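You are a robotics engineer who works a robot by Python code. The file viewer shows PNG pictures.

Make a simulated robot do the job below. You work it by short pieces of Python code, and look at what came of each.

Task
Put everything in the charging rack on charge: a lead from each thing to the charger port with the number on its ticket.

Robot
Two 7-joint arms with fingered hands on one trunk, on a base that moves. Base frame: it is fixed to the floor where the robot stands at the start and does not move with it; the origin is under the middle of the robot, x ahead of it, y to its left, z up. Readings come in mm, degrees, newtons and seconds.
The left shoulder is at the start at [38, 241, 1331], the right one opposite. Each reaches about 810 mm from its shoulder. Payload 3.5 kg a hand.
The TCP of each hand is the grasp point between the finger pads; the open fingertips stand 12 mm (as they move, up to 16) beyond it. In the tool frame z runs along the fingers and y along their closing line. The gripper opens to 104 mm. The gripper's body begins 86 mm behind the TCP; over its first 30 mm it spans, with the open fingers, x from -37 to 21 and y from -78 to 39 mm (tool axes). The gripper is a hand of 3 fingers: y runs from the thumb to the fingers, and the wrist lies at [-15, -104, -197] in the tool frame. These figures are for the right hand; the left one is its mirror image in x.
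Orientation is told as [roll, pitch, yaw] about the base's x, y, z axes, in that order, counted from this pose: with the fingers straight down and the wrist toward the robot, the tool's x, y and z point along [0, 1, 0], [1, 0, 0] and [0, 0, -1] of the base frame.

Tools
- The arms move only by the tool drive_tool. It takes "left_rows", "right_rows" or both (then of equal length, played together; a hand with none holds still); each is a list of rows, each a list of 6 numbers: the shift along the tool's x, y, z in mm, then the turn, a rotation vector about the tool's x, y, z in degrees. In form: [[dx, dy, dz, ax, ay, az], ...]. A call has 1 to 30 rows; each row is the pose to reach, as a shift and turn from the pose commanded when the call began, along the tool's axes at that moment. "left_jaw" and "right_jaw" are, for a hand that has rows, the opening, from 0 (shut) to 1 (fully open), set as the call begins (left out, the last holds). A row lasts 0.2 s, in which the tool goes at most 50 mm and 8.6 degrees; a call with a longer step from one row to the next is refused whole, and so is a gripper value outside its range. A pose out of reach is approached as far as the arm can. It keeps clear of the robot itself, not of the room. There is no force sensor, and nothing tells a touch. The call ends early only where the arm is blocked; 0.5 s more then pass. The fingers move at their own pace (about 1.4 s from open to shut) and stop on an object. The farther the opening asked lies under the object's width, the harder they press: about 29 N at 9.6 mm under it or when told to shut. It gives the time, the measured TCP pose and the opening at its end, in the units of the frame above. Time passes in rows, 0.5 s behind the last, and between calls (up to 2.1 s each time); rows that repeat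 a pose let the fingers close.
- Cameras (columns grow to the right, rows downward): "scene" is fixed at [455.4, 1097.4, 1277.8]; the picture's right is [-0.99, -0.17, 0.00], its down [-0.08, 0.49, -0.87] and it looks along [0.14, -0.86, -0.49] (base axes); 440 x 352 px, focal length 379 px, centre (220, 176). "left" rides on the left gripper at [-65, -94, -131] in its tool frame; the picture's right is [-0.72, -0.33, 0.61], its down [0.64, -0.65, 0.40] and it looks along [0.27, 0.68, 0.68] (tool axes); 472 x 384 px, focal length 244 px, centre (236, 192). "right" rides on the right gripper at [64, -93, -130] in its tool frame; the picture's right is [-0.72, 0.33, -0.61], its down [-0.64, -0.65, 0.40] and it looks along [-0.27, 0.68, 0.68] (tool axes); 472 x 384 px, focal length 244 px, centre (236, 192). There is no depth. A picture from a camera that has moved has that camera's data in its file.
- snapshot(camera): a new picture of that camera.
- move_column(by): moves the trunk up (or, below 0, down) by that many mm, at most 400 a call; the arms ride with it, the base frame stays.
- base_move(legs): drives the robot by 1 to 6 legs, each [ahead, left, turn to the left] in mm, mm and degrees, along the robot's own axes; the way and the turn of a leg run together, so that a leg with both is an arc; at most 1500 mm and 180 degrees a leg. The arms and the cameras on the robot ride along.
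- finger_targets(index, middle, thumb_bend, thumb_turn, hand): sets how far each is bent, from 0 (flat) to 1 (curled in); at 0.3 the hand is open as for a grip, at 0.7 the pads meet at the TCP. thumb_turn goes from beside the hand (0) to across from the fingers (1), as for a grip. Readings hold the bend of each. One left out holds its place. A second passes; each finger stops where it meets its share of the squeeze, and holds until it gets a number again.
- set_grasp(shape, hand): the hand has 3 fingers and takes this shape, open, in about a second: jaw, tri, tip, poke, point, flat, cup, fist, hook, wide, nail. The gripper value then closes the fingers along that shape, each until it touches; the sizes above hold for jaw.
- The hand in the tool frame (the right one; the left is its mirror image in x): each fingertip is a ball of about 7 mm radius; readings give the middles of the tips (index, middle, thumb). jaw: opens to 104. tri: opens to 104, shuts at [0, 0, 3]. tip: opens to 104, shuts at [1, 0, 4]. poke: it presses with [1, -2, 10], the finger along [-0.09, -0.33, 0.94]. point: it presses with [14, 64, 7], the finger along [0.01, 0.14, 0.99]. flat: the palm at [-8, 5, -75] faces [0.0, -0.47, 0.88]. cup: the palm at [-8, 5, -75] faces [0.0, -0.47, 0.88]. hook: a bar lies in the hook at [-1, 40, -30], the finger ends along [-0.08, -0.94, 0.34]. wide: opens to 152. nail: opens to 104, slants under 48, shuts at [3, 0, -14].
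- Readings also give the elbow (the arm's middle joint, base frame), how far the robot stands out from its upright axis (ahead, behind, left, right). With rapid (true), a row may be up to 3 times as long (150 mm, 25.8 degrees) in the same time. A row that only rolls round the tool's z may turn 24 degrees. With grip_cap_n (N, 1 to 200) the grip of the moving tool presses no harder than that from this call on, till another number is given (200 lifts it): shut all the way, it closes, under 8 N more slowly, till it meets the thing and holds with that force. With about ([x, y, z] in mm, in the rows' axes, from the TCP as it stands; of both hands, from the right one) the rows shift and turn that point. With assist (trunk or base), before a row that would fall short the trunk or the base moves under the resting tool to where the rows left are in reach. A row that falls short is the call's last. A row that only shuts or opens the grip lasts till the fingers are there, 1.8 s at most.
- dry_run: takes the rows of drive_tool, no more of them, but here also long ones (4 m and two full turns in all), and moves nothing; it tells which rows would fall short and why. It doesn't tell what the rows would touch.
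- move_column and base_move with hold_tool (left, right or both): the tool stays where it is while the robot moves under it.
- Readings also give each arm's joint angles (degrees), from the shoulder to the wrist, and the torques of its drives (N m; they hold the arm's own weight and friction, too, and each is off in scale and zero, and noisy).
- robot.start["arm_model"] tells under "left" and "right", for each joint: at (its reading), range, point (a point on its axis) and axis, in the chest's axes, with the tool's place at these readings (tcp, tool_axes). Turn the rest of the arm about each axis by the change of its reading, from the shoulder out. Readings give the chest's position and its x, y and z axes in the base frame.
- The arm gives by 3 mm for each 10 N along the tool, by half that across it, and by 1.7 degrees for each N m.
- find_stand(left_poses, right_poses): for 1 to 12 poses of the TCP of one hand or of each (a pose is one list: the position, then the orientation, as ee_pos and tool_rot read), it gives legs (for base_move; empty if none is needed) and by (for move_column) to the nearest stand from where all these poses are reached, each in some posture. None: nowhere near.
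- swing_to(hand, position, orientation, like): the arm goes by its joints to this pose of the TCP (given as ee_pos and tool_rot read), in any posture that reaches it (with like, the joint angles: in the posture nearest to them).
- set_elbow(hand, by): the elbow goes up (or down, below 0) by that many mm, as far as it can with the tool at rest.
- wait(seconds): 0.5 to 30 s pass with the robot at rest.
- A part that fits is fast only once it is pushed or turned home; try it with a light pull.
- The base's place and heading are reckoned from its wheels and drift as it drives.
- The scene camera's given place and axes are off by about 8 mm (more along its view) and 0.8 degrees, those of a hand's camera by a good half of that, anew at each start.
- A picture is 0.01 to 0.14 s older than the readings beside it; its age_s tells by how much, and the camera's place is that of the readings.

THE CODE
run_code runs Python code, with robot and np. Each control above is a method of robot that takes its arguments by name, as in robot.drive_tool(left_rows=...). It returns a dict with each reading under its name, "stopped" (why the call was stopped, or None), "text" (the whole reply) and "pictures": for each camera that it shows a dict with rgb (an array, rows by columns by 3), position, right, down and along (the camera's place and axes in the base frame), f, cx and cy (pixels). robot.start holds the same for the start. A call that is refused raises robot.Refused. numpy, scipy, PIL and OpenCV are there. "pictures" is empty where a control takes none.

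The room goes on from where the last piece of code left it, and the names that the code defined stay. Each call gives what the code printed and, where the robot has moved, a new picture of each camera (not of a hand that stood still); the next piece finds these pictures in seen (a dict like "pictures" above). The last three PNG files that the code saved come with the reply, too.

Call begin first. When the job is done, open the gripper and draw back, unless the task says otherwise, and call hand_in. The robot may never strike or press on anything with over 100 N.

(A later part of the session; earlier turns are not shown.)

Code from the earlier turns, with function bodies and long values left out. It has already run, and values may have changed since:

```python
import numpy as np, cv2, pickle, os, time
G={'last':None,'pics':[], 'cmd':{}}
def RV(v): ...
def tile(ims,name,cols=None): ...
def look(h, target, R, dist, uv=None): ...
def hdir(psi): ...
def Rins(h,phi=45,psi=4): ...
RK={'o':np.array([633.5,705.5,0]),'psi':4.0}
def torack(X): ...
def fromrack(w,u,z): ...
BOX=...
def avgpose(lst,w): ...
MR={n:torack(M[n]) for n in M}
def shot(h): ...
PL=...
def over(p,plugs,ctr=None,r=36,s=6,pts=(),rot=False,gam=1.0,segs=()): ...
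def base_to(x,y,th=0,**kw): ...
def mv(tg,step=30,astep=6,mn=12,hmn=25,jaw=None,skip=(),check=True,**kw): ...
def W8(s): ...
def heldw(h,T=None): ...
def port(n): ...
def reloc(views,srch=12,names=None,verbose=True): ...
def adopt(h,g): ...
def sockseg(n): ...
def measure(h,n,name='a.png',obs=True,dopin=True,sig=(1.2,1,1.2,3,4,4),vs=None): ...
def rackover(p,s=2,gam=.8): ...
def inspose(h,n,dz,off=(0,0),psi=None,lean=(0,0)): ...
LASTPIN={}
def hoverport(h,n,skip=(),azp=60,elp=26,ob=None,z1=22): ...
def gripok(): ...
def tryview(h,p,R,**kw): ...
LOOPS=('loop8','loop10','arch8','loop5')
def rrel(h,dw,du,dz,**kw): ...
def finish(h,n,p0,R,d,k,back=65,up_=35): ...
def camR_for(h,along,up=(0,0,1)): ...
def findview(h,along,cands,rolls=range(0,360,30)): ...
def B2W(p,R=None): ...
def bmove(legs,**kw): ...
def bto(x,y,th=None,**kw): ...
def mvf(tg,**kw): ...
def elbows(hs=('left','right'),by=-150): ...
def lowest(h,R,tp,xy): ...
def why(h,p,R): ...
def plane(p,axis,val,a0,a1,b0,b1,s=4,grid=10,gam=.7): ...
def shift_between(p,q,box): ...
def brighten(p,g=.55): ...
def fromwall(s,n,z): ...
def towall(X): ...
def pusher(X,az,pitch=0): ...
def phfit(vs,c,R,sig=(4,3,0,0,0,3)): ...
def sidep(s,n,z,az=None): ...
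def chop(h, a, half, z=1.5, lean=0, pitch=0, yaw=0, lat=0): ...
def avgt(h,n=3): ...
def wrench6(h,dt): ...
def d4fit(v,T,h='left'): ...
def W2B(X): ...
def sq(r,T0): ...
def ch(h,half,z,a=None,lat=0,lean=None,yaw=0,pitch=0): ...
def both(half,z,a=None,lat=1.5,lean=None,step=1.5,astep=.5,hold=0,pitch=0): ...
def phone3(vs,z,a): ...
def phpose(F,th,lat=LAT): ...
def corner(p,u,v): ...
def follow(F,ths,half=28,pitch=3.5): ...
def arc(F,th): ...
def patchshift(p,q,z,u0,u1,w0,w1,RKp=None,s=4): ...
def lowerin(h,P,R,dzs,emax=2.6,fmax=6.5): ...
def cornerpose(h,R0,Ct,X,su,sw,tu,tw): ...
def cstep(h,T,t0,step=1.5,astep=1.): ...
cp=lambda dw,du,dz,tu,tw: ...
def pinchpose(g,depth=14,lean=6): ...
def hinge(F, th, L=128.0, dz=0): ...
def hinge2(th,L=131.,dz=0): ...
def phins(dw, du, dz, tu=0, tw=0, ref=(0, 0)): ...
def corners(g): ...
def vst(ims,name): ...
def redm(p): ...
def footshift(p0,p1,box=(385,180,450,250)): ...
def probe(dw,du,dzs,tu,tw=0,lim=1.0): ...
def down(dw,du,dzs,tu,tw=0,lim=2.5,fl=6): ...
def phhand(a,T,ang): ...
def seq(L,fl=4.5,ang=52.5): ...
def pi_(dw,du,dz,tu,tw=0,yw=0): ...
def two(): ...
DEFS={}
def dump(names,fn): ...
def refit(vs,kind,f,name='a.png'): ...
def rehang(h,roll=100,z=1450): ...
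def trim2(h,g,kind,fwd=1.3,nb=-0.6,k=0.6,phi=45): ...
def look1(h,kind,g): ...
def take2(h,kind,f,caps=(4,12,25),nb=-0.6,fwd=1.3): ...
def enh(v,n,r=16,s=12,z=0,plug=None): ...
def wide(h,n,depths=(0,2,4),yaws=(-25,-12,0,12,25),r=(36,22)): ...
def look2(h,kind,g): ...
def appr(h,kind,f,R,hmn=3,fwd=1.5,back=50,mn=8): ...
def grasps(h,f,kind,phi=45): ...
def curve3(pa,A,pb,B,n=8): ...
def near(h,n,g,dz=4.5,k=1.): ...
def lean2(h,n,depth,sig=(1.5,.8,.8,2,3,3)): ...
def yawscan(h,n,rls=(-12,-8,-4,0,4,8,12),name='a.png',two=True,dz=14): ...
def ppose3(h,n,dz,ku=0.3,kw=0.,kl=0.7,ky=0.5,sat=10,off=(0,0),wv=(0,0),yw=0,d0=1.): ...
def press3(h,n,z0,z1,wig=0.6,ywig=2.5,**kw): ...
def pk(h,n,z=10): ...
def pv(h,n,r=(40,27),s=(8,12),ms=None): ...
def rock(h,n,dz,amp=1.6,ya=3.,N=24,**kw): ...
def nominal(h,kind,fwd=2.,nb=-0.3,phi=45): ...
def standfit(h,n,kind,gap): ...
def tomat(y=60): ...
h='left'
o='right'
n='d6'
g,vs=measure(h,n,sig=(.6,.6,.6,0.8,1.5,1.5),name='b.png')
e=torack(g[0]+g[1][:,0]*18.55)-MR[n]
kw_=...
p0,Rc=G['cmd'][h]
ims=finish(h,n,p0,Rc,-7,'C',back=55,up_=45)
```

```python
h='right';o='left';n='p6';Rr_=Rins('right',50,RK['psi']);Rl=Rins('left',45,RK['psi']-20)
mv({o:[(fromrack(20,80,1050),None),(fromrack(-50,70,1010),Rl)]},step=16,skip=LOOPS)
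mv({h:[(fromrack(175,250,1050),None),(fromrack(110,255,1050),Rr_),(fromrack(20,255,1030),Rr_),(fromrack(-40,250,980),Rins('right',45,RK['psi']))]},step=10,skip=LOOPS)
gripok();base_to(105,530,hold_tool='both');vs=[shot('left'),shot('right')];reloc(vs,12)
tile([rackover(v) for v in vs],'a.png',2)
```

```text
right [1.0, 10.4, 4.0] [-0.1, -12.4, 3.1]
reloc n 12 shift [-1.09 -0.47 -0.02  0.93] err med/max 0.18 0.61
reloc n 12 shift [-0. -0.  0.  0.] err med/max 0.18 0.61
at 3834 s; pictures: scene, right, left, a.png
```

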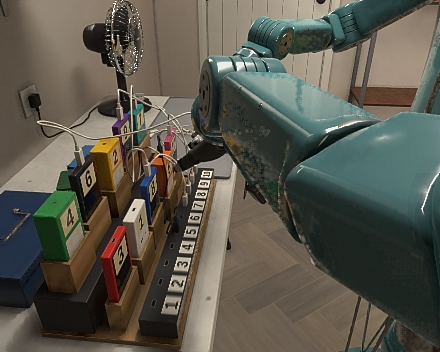

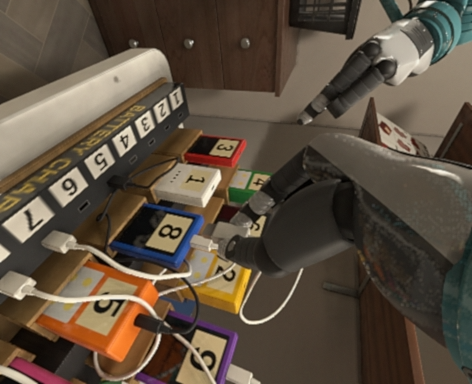

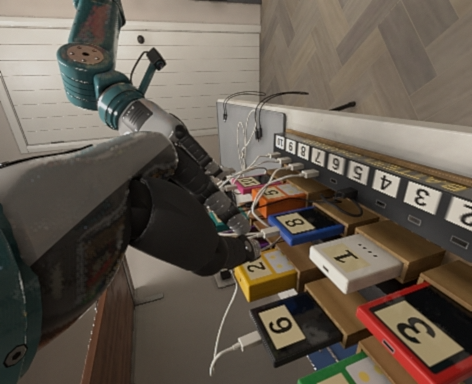

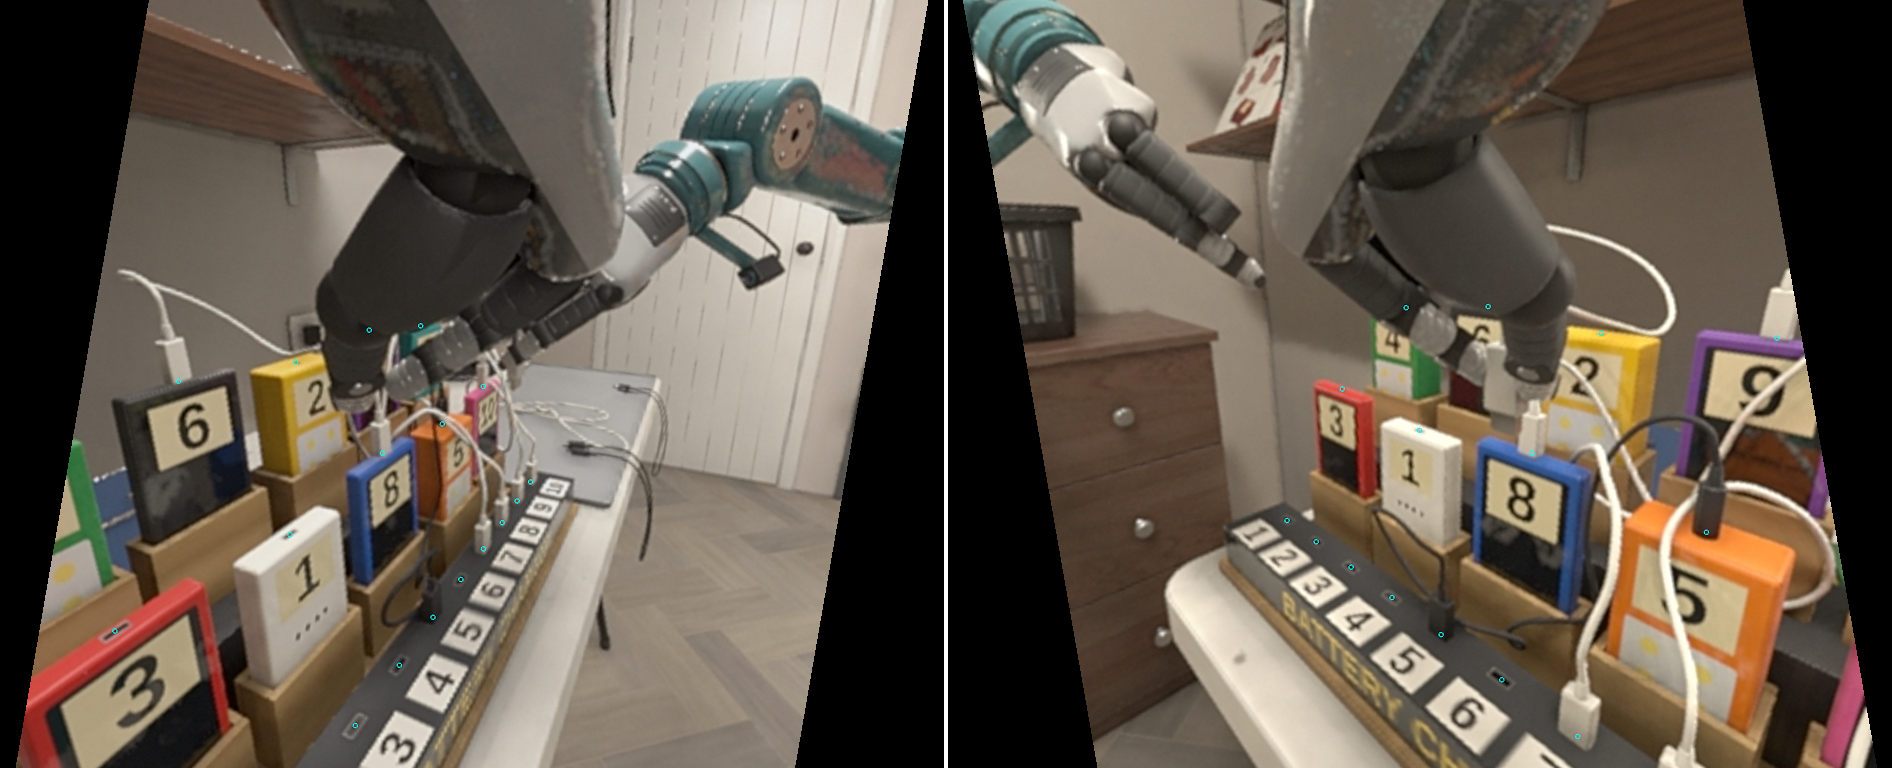

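```python
import glob,re
src={}
for f_ in sorted(glob.glob('/workdir/lib*.py'),key=lambda s:int(re.findall(r'\d+',s)[0]) if re.findall(r'\d+',s) else 0):
    t=open(f_).read()
    import ast
    try:
        tr=ast.parse(t)
    except Exception as e:
        print(f_,e); continue
    for nd in tr.body:
        if isinstance(nd,ast.FunctionDef):
            src[nd.name]=ast.get_source_segment(t,nd)
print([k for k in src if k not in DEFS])
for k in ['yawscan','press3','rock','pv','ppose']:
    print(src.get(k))
```

```text
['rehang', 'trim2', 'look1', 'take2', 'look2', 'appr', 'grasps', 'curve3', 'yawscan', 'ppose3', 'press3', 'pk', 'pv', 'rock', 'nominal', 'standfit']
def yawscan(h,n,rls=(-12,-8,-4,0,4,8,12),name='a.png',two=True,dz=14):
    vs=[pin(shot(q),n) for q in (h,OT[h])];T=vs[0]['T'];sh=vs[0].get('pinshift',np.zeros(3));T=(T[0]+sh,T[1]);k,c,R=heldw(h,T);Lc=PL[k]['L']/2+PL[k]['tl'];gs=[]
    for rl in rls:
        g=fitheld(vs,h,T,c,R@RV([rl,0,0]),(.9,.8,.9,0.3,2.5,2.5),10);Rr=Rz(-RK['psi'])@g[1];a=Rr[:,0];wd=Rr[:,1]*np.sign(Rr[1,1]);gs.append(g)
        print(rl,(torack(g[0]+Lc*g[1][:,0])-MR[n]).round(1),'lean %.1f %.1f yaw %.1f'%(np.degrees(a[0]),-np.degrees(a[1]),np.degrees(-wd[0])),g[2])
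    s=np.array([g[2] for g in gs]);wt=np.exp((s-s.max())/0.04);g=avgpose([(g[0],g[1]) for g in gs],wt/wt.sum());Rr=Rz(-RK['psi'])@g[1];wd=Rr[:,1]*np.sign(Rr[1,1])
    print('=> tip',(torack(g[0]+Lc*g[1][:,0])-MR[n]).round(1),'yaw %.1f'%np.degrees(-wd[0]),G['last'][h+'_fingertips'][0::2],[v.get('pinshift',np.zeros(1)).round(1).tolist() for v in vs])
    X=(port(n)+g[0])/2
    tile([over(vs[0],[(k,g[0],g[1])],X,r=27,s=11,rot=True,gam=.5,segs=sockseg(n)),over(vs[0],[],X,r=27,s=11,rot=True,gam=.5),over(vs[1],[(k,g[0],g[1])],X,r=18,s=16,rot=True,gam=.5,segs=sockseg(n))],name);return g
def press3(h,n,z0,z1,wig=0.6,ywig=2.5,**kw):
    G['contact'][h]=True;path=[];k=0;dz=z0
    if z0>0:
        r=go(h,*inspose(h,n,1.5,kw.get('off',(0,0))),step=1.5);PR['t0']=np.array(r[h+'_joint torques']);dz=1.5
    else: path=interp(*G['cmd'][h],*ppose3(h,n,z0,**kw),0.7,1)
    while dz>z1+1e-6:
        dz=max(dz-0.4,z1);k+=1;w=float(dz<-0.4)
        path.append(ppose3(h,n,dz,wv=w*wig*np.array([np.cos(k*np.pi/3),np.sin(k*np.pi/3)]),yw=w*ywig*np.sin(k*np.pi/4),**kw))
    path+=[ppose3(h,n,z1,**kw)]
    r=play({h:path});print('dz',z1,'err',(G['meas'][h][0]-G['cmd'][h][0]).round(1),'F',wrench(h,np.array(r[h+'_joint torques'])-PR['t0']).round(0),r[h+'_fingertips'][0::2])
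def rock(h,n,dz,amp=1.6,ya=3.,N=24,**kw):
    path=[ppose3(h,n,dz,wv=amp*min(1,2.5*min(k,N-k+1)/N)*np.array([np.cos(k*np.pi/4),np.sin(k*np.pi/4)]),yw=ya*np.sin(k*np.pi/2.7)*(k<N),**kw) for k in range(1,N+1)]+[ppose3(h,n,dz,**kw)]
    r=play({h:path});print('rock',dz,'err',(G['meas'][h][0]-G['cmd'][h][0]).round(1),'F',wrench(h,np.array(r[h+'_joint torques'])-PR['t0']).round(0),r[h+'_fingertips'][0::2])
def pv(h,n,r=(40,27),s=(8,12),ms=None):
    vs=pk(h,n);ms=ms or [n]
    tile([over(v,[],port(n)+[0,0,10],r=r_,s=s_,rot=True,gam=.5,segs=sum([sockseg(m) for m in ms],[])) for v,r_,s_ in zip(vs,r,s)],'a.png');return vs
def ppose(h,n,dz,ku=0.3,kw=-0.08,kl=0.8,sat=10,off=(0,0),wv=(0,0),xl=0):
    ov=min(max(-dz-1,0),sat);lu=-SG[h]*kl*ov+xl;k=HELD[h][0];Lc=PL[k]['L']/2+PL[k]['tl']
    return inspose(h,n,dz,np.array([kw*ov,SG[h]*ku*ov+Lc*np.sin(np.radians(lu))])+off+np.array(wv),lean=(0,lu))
at 3834 s; pictures: none, as the robot has not moved
```

```python
w=hdir(RK['psi']); uu=-hdir(RK['psi']+90)
gripok()
LASTPIN.clear(); g=hoverport(h,n,skip=LOOPS,azp=65,elp=24)
```

```text
right [1.0, 10.4, 4.0] [1.6, -12.6, 3.0]
obs [609.24 660.32 925.52] el,az,D,clr,hh,los,phi,dps [27, 66, 320, 27, 67, 11, 30, 15]
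p6 tip(w,u,z) [-1.52  0.89 10.25] pred [0.  0.3 9.8] lean(w,u) -0.9 1.0 yaw -0.8 sc 2.15 pins [[-0.2, 0.3, 0.2], [-0.7, -0.1, -0.6]]
{'fwd': 2.3, 'y': -0.5, 'n': -0.9, 'phi': 46.3, 'skew': -2.7, 'roll': 3.1}
at 3839 s; pictures: scene, right, left, a.png
```

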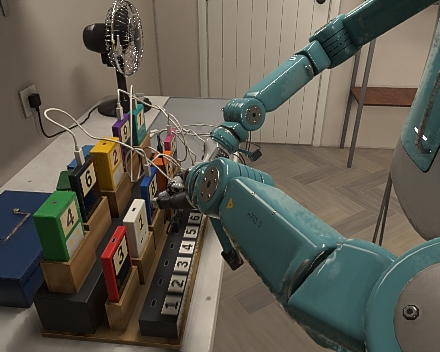

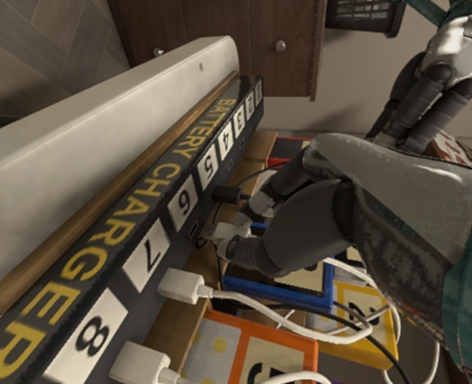

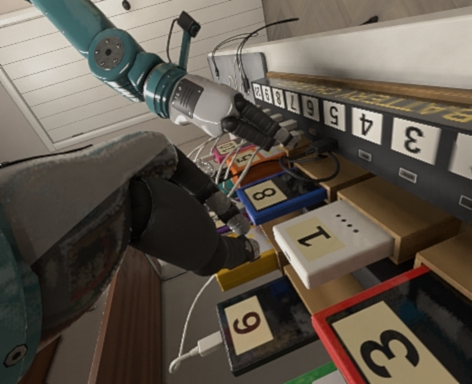

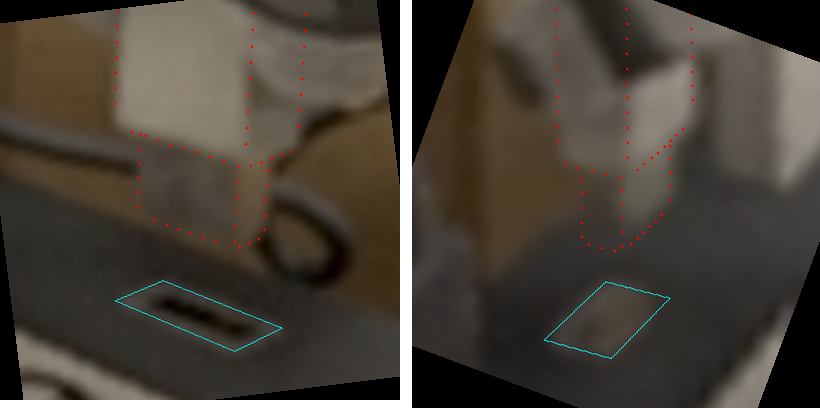

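```python
adopt(h,g)
mv({h:inspose(h,n,5)},step=3,check=False);W8(.5)
g=yawscan(h,n)
```

```text
-12 [-1.   0.2  5.9] lean -0.7 -1.4 yaw 11.7 1.91
-8 [-0.5 -0.   5.8] lean 0.4 -1.2 yaw 7.8 1.98
-4 [-0.3 -0.1  5.6] lean -0.4 -0.9 yaw 3.8 2.07
0 [ 0.2 -0.2  5.5] lean 0.7 -0.9 yaw -0.2 2.13
4 [ 0.3 -0.   5.5] lean 1.0 -0.1 yaw -4.1 2.17
8 [0.3 0.1 5.6] lean 0.7 0.2 yaw -8.1 2.12
12 [0.4 0.1 5.6] lean 1.4 0.6 yaw -12.0 1.99
=> tip [ 0.3 -0.   5.5] yaw -3.6 [[1.0, 10.4, 4.0], [1.0, -12.6, 3.4]] [[-0.1, 0.3, 0.3], [-0.5, -0.0, -0.6]]
at 3840 s; pictures: scene, right, a.png
```

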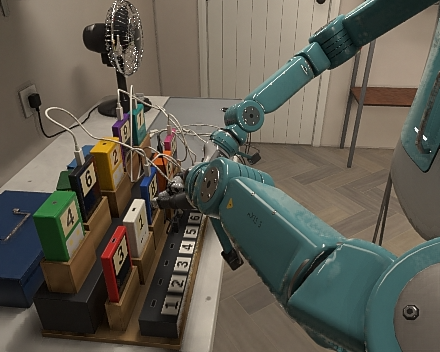

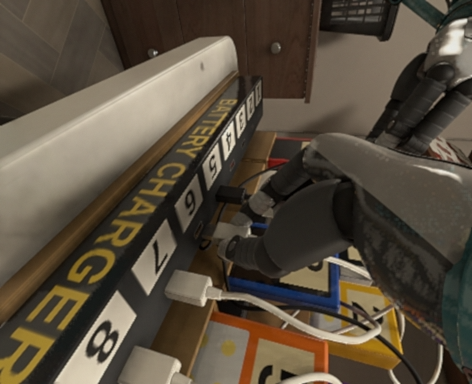

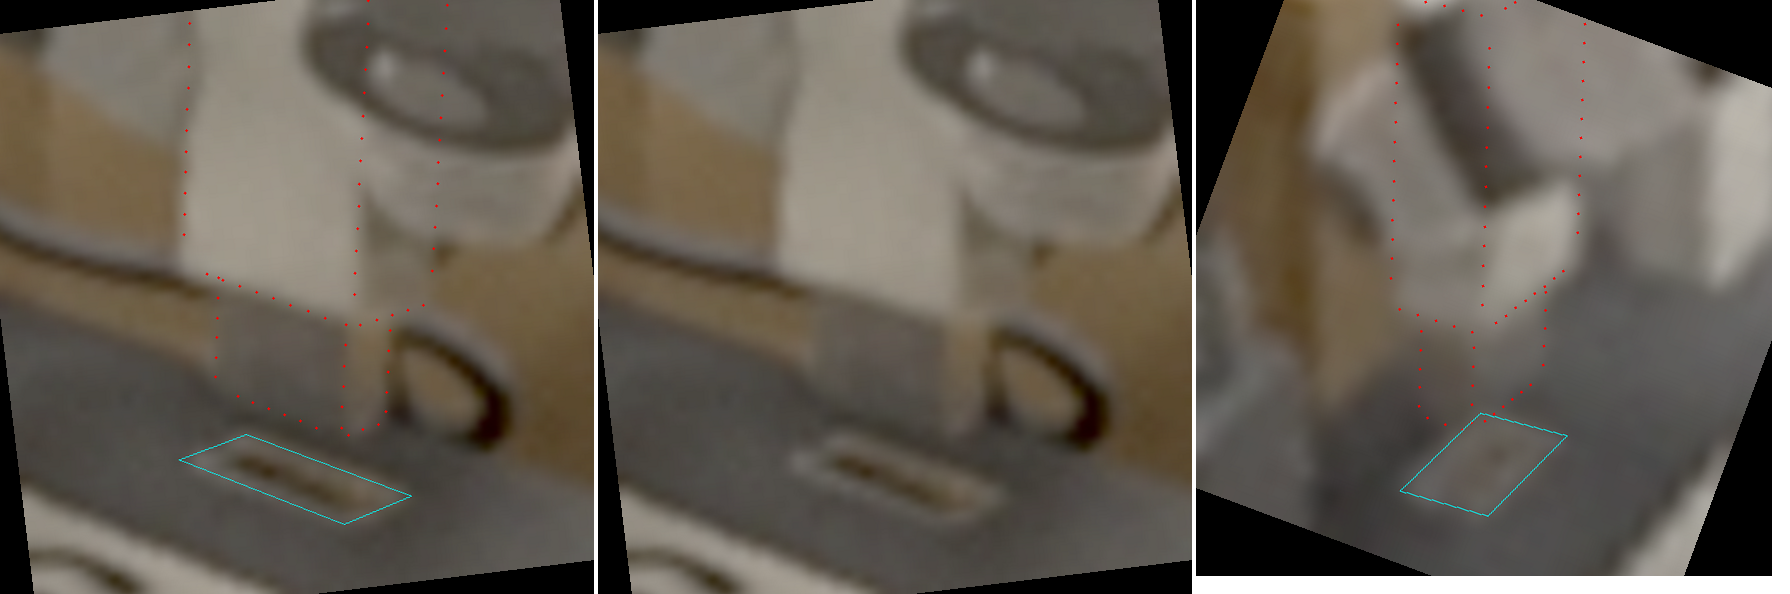

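```python
adopt(h,g)
mv({h:inspose(h,n,4)},step=3,check=False);W8(.5)
g,vs=measure(h,n,name=None,sig=(.8,.7,.8,1,2,2))
kw_=dict(ku=0.22,kl=0.55,ky=0.3,sat=9,d0=2.)
e=torack(g[0]+g[1][:,0]*(PL['A']['L']/2+PL['A']['tl']))-MR[n]
if np.abs(e[:2]).max()<0.7:
    press3(h,n,1.5,-6.5,ywig=2.5,wig=0.7,**kw_);vs=pv(h,n)
else:
    print('off',e)
```

```text
p6 tip(w,u,z) [-0.24 -0.04  3.91] pred [-0.1 -0.2  4.1] lean(w,u) 0.1 0.5 yaw 0.1 sc 2.01 pins [[-0.2, 0.2, 0.2], [-0.4, 0.1, -0.6]]
dz -6.5 err [0.4 0.2 4.2] F [3. 3. 4.] [[1.0, 10.4, 4.0], [1.0, -12.6, 3.4]]
at 3847 s; pictures: scene, right, a.png
```

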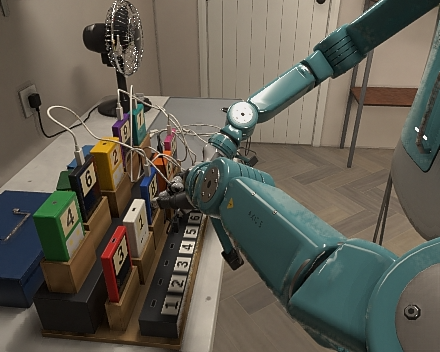

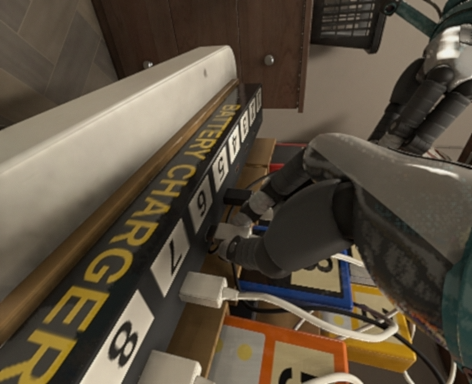

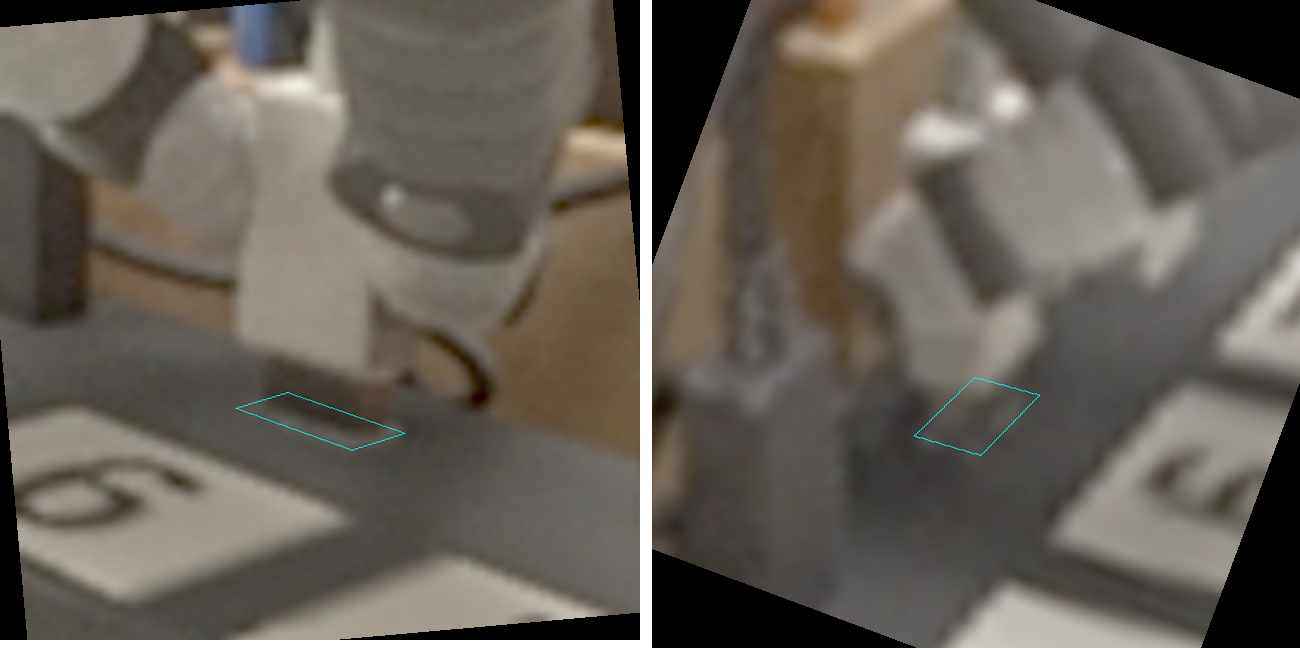

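```python
rock(h,n,-7,**kw_)
press3(h,n,-7,-11,ywig=2.5,wig=0.7,**kw_);vs=pv(h,n)
```

```text
rock -7 err [0.1 0.  2. ] F [4. 2. 2.] [[1.0, 10.4, 4.0], [1.0, -13.1, 3.4]]
dz -11 err [-0.3  0.1  3.9] F [4. 2. 7.] [[1.0, 10.4, 4.0], [-0.3, -12.6, 3.5]]
at 3854 s; pictures: scene, right, a.png
```

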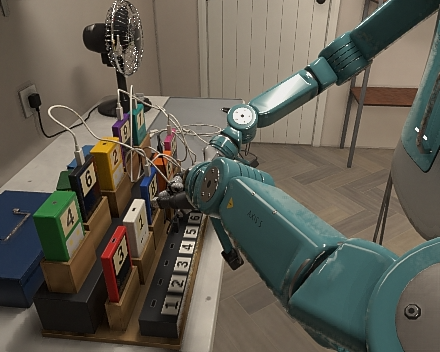

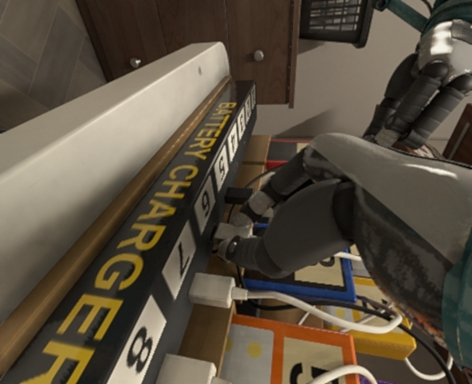

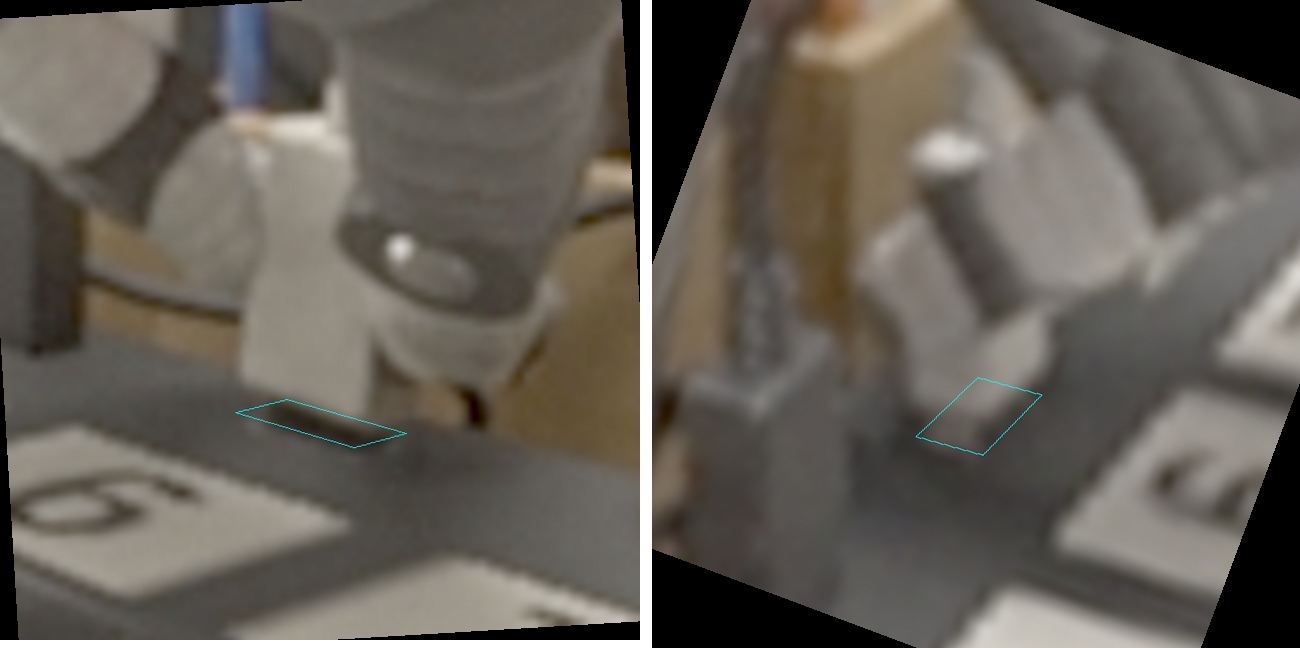

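```python
press3(h,n,-11,-15,ywig=2.5,wig=0.7,**kw_);vs=pv(h,n)
```

```text
dz -15 err [0.1 1.8 4.7] F [5. 2. 7.] [[1.0, 10.4, 4.0], [-1.1, -12.8, 2.5]]
at 3857 s; pictures: scene, right, a.png
```

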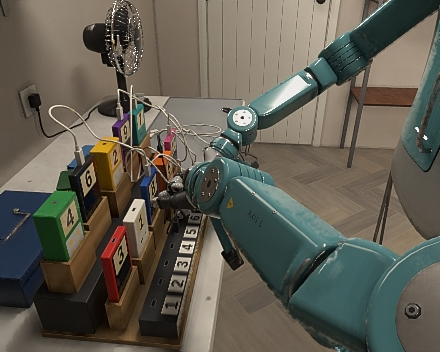

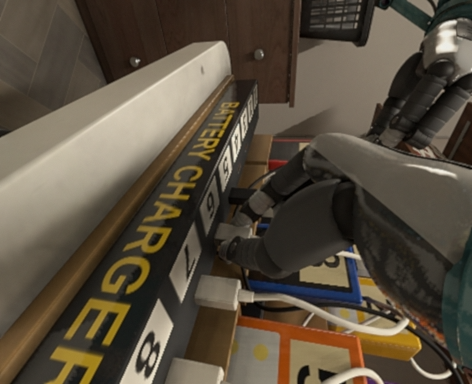

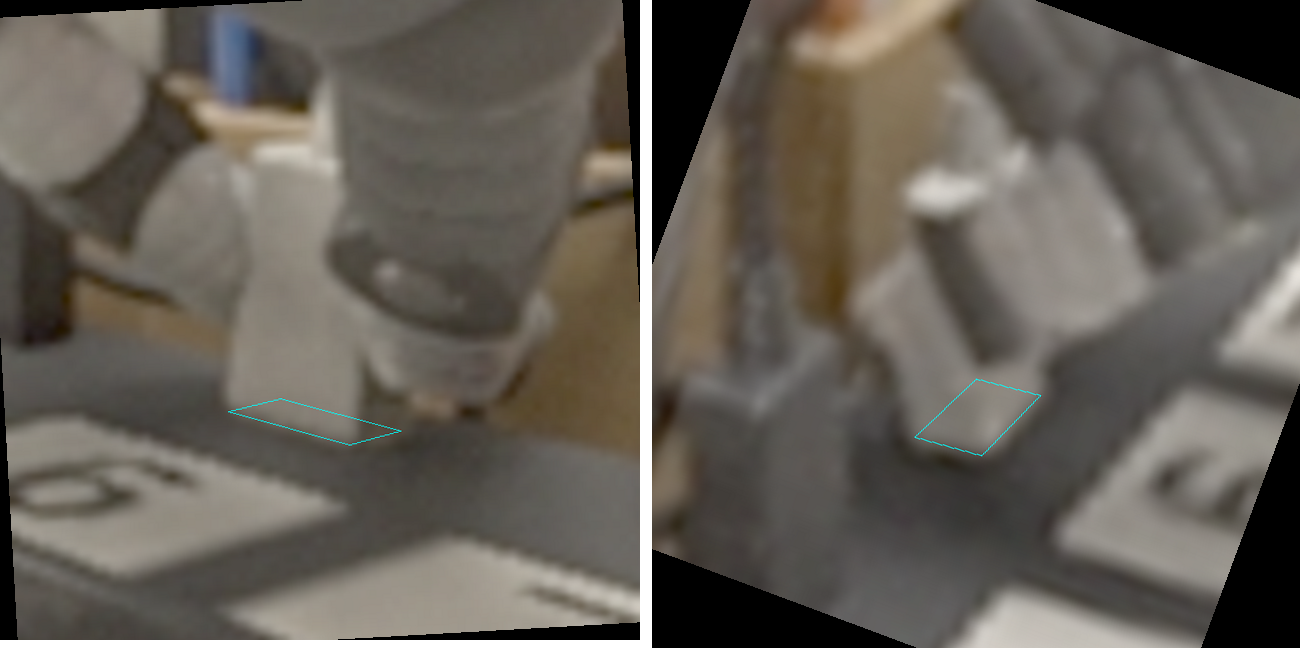

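```python
press3(h,n,-15,-17.5,ywig=2,wig=0.5,**kw_)
p0,Rc=G['cmd'][h]; ims=finish(h,n,p0,Rc,-6,'A',back=55,up_=45); tile(ims,'a.png')
print(BOX.keys()); print(BOX['p7'],BOX['p5'])
```

```text
dz -17.5 err [0.3 1.4 5.6] F [-0.  0. 13.] [[1.0, 10.4, 4.0], [-1.1, -12.8, 2.5]]
unloaded [-1.3  0.9  1.6]
p6 seat offset (w,u,z) [0.5 0.9 0.1] 3.53
dict_keys(['table', 'charger', 'front', 'back', 'step', 'fan', 'wall', 'p8', 'p10', 'd10plug', 'd8plug', 'd5plug', 'd9plug', 'p9', 'd7plug', 'loop10', 'loop8', 'arch8', 'loop5', 'p5', 'p7', 'd6plug'])
([-5, 267, 790], [5, 285, 826]) ([-5, 175, 790], [5, 193, 826])
at 3866 s; pictures: scene, right, a.png
```

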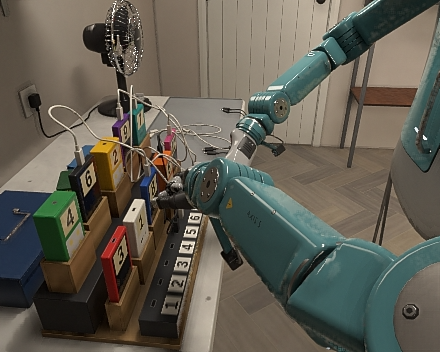

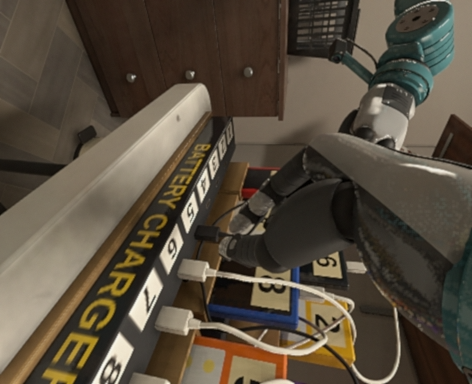

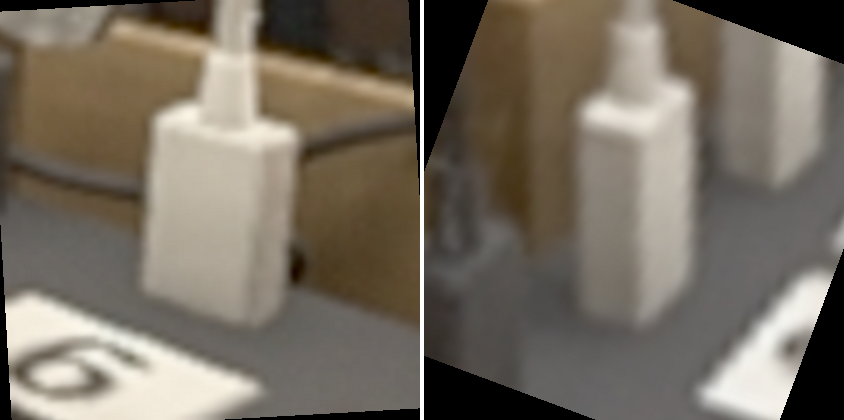

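```python
BOX['p6']=([-5,221,790],[5,239,826])
open('/workdir/notes.txt','a').write('\nd6-p6 done t=3866.\n')
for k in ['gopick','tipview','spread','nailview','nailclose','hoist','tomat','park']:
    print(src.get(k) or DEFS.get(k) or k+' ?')
```

```text
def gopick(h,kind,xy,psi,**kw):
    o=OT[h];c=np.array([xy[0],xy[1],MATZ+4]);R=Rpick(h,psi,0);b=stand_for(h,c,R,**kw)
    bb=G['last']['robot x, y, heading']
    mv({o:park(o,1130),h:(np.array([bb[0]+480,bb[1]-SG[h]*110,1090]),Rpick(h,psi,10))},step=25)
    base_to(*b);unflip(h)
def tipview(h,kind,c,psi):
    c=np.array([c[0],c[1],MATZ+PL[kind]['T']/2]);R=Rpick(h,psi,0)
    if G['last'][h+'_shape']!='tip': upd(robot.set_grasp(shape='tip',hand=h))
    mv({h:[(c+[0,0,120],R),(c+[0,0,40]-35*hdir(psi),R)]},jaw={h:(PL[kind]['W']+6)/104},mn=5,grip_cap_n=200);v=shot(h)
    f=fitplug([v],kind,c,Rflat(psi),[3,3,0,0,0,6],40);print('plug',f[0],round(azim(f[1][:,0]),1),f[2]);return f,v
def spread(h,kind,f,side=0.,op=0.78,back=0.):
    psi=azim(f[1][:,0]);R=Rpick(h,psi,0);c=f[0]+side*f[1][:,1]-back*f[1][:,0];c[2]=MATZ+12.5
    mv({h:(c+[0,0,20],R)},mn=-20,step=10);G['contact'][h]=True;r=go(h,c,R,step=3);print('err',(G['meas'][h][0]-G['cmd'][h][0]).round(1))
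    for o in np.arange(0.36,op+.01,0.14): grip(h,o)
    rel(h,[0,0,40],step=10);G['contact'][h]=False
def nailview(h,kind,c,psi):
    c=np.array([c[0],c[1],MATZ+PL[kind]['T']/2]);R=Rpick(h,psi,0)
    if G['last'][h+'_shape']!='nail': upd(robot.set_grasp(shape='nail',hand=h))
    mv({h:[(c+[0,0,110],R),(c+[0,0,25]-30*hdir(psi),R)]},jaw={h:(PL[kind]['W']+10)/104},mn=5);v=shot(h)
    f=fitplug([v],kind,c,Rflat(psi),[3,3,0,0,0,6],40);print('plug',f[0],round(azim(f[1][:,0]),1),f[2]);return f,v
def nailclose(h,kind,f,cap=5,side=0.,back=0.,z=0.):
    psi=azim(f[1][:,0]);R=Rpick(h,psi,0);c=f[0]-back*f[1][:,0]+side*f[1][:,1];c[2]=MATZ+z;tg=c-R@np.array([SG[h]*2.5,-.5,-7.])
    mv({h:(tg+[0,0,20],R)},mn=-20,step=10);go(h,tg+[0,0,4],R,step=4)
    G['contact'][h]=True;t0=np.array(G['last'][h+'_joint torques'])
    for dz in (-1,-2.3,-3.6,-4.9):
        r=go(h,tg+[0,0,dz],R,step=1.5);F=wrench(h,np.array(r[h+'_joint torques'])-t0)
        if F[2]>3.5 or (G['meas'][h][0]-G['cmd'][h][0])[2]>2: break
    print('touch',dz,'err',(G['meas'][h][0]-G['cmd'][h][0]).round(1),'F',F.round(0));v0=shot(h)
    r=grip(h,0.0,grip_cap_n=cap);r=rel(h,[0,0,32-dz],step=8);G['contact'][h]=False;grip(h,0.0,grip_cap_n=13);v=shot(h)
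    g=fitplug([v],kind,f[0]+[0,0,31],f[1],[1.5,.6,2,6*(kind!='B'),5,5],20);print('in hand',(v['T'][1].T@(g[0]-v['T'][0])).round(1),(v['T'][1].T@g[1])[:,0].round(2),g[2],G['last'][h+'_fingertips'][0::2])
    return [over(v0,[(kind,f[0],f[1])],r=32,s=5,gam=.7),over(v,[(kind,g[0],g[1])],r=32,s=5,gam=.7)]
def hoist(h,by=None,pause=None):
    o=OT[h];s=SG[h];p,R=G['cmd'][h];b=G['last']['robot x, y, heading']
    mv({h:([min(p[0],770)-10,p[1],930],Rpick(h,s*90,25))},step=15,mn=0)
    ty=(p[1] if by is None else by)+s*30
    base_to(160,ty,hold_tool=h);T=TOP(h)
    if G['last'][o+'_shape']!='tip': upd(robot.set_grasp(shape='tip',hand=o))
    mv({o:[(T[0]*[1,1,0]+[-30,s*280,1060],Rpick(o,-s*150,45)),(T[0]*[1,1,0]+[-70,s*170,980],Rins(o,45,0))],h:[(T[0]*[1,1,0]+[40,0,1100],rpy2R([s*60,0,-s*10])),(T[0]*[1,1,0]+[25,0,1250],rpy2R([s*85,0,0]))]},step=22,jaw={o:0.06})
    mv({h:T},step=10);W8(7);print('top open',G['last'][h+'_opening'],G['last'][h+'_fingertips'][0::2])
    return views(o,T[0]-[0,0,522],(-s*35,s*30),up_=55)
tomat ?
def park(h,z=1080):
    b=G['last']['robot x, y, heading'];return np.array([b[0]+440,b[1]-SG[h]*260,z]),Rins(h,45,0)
at 3866 s; pictures: none, as the robot has not moved
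```

```python
print(torack(G['cmd']['left'][0]),torack(G['cmd']['right'][0]))
Rl=Rins('left',45,RK['psi']);Rr_=Rins('right',45,RK['psi'])
pl_=look('left',fromrack(110,110,930),Rl,400,(290,140));pr_=look('right',fromrack(110,200,930),Rr_,400,(180,140))
print(torack(pl_),torack(pr_))
pl0=G['cmd']['left'][0];pr0=G['cmd']['right'][0]
mv({'left':[(pl0-50*w+[0,0,40],None),(fromrack(-70,20,1050),Rl)],'right':[(pr0-40*w+[0,0,50],None),(fromrack(-70,300,1050),Rr_)]},step=20,skip=LOOPS)
a_=shot('left');b_=shot('right')
tile([rackover(a_),rackover(b_)],'a.png')
```

```text
[  0.51  96.73 925.88] [-56.49 232.1  849.43]
[  58.82  -83.   1087.35] [  58.26  391.86 1091.1 ]
at 3869 s; pictures: scene, right, left, a.png
```

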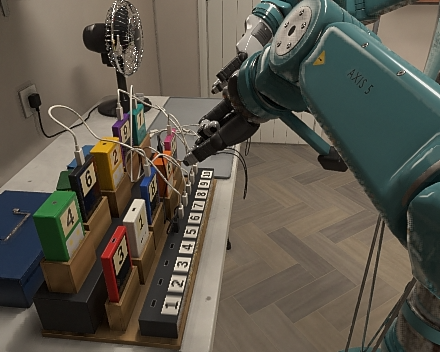

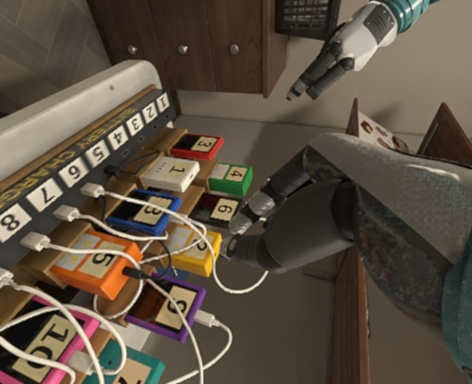

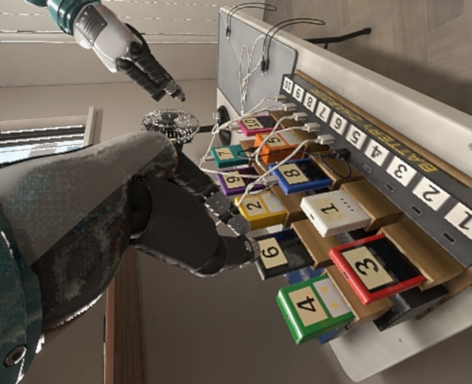

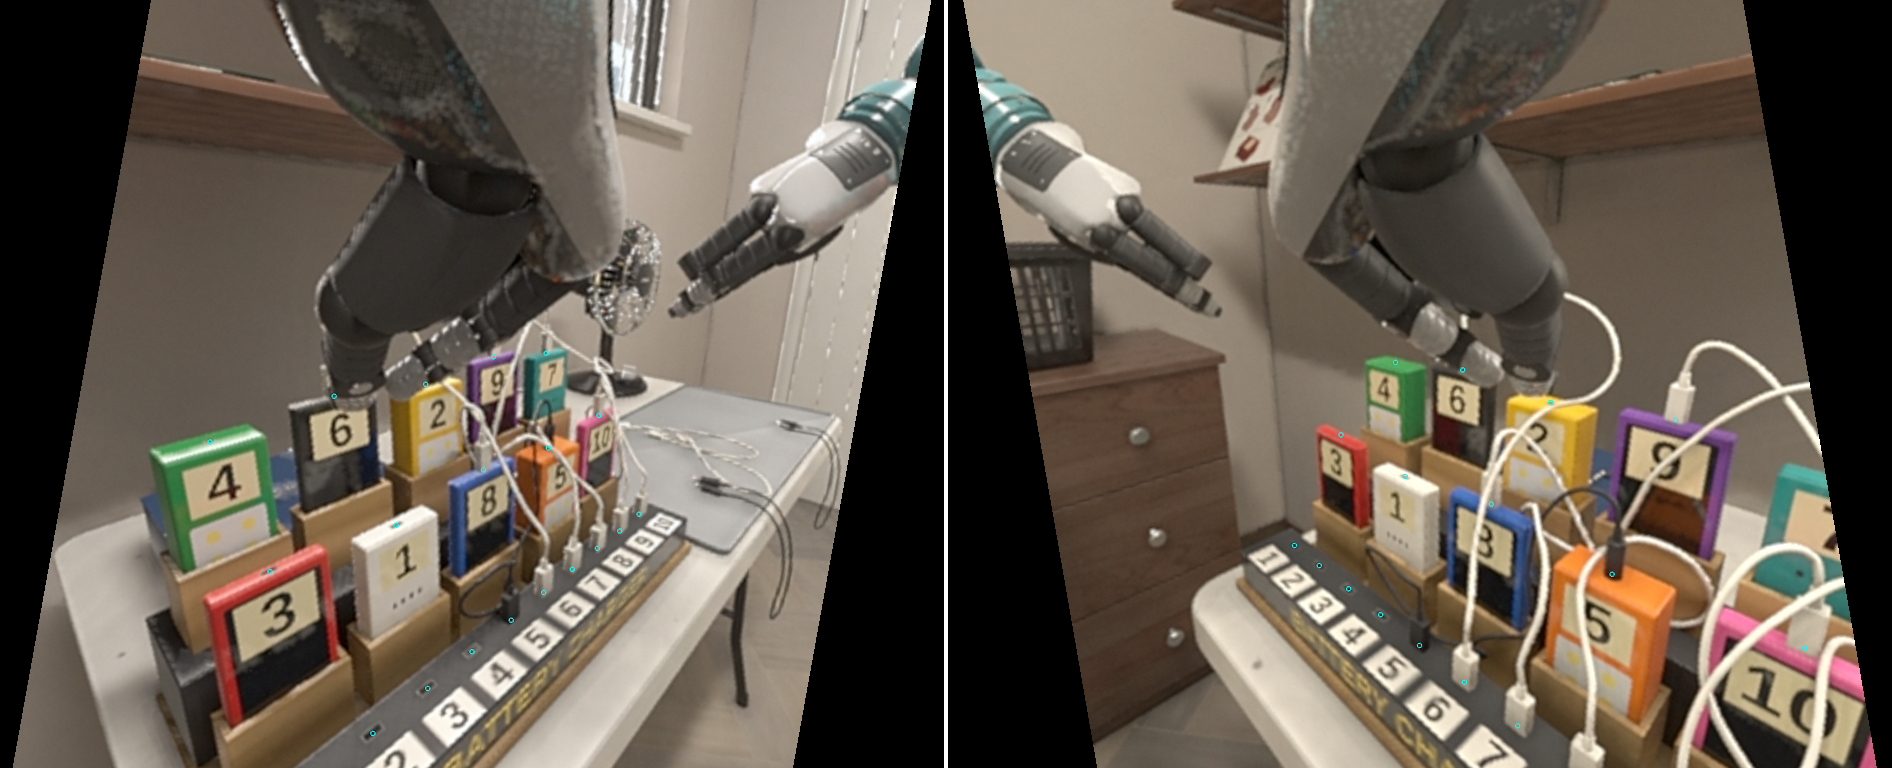

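```python
X=port('d2')
Rl=Rins('left',55,RK['psi']+10);Rr_=Rins('right',55,RK['psi']-10)
pl_=look('left',X,Rl,300,(290,130));pr_=look('right',X,Rr_,300,(180,130))
print(torack(pl_),torack(pr_))
mv({'left':(pl_,Rl),'right':(pr_,Rr_)},step=20,skip=LOOPS)
W8(.5);a_=shot('left');b_=shot('right')
tile([over(v,[],X+[0,0,20],r=70,s=6,rot=True,gam=.7,segs=sockseg('d2')) for v in (a_,b_)],'a.png')
```

```text
[ 133.07   77.25 1069.27] [ 132.89  335.28 1072.16]
at 3872 s; pictures: scene, right, left, a.png
```

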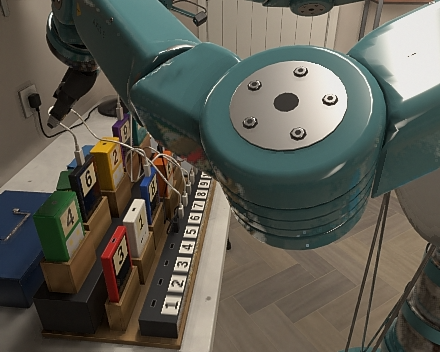

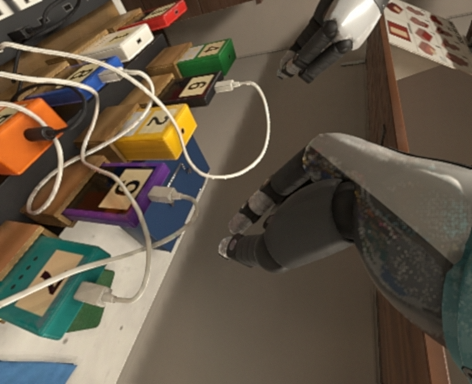

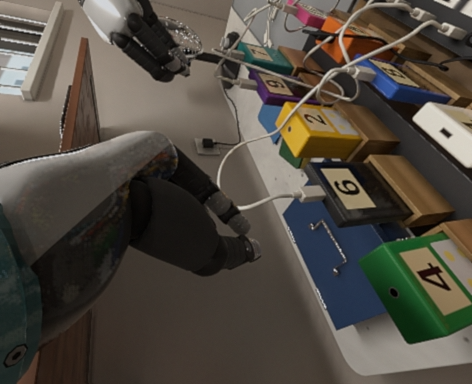

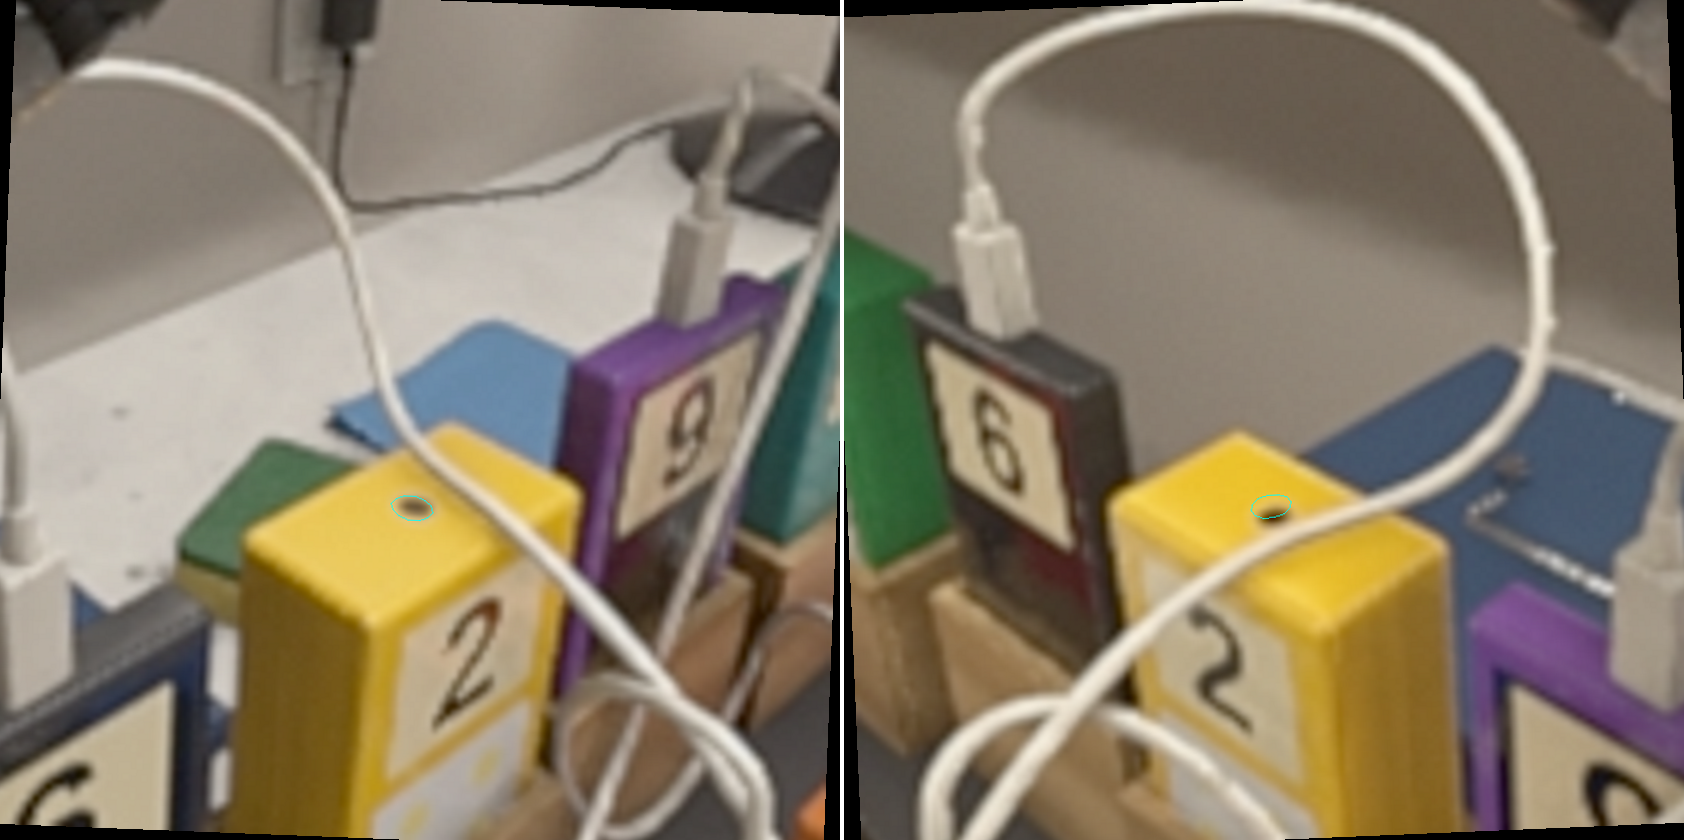

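```python
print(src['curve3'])
A=[(300,193),(285,194),(265,200),(245,208)]
A2=[(218,185),(220,168),(230,153),(245,143),(262,135),(276,128),(286,122),(300,105),(320,85),(335,72)]
B=[(238,85),(252,84),(262,92),(268,110),(268,135),(262,155),(248,170),(228,177),(208,176),(195,168),(185,150),(176,125),(160,103),(140,85),(120,72)]
try:
    P=curve3(a_,A2,b_,B)
    print(P)
except Exception as e: print(e)
```

```text
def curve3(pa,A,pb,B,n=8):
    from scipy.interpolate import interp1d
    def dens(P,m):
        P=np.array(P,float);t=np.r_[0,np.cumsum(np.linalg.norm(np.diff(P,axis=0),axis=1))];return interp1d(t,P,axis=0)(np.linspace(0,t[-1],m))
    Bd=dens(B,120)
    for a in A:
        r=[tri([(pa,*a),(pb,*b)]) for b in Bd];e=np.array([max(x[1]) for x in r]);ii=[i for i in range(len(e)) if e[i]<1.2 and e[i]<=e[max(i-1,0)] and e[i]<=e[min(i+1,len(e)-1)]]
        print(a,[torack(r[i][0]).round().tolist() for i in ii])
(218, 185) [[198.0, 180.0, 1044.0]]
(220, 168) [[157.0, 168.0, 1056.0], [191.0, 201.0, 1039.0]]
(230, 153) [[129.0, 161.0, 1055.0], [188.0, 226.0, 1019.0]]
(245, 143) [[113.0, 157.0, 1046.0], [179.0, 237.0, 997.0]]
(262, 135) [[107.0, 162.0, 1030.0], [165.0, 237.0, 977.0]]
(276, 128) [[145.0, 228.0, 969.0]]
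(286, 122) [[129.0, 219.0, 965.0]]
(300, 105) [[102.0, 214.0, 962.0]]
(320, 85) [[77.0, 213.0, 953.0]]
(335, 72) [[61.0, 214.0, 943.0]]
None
at 3872 s; pictures: none, as the robot has not moved
```

```python
BOX['loop6']=([150,130,985],[205,242,1055]);BOX['cord6']=([50,208,935],[165,238,972])
LOOPS=('loop8','loop10','arch8','loop5','loop6','cord6')
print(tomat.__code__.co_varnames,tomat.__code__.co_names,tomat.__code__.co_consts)
pl0=G['cmd']['left'][0];pr0=G['cmd']['right'][0]
mv({'left':[(pl0-60*w+[0,0,40],None),(fromrack(-50,0,1110),Rins('left',45,5))],'right':[(pr0-60*w+[0,0,40],None),(fromrack(-50,400,1110),Rins('right',45,5))]},step=20,skip=LOOPS)
print(G['last']['robot x, y, heading'])
```

```text
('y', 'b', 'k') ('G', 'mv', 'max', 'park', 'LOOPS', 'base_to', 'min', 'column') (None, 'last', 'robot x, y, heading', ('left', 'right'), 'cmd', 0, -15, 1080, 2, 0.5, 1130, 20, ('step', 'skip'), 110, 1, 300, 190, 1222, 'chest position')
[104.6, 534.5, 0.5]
at 3875 s; pictures: scene, right, left
```

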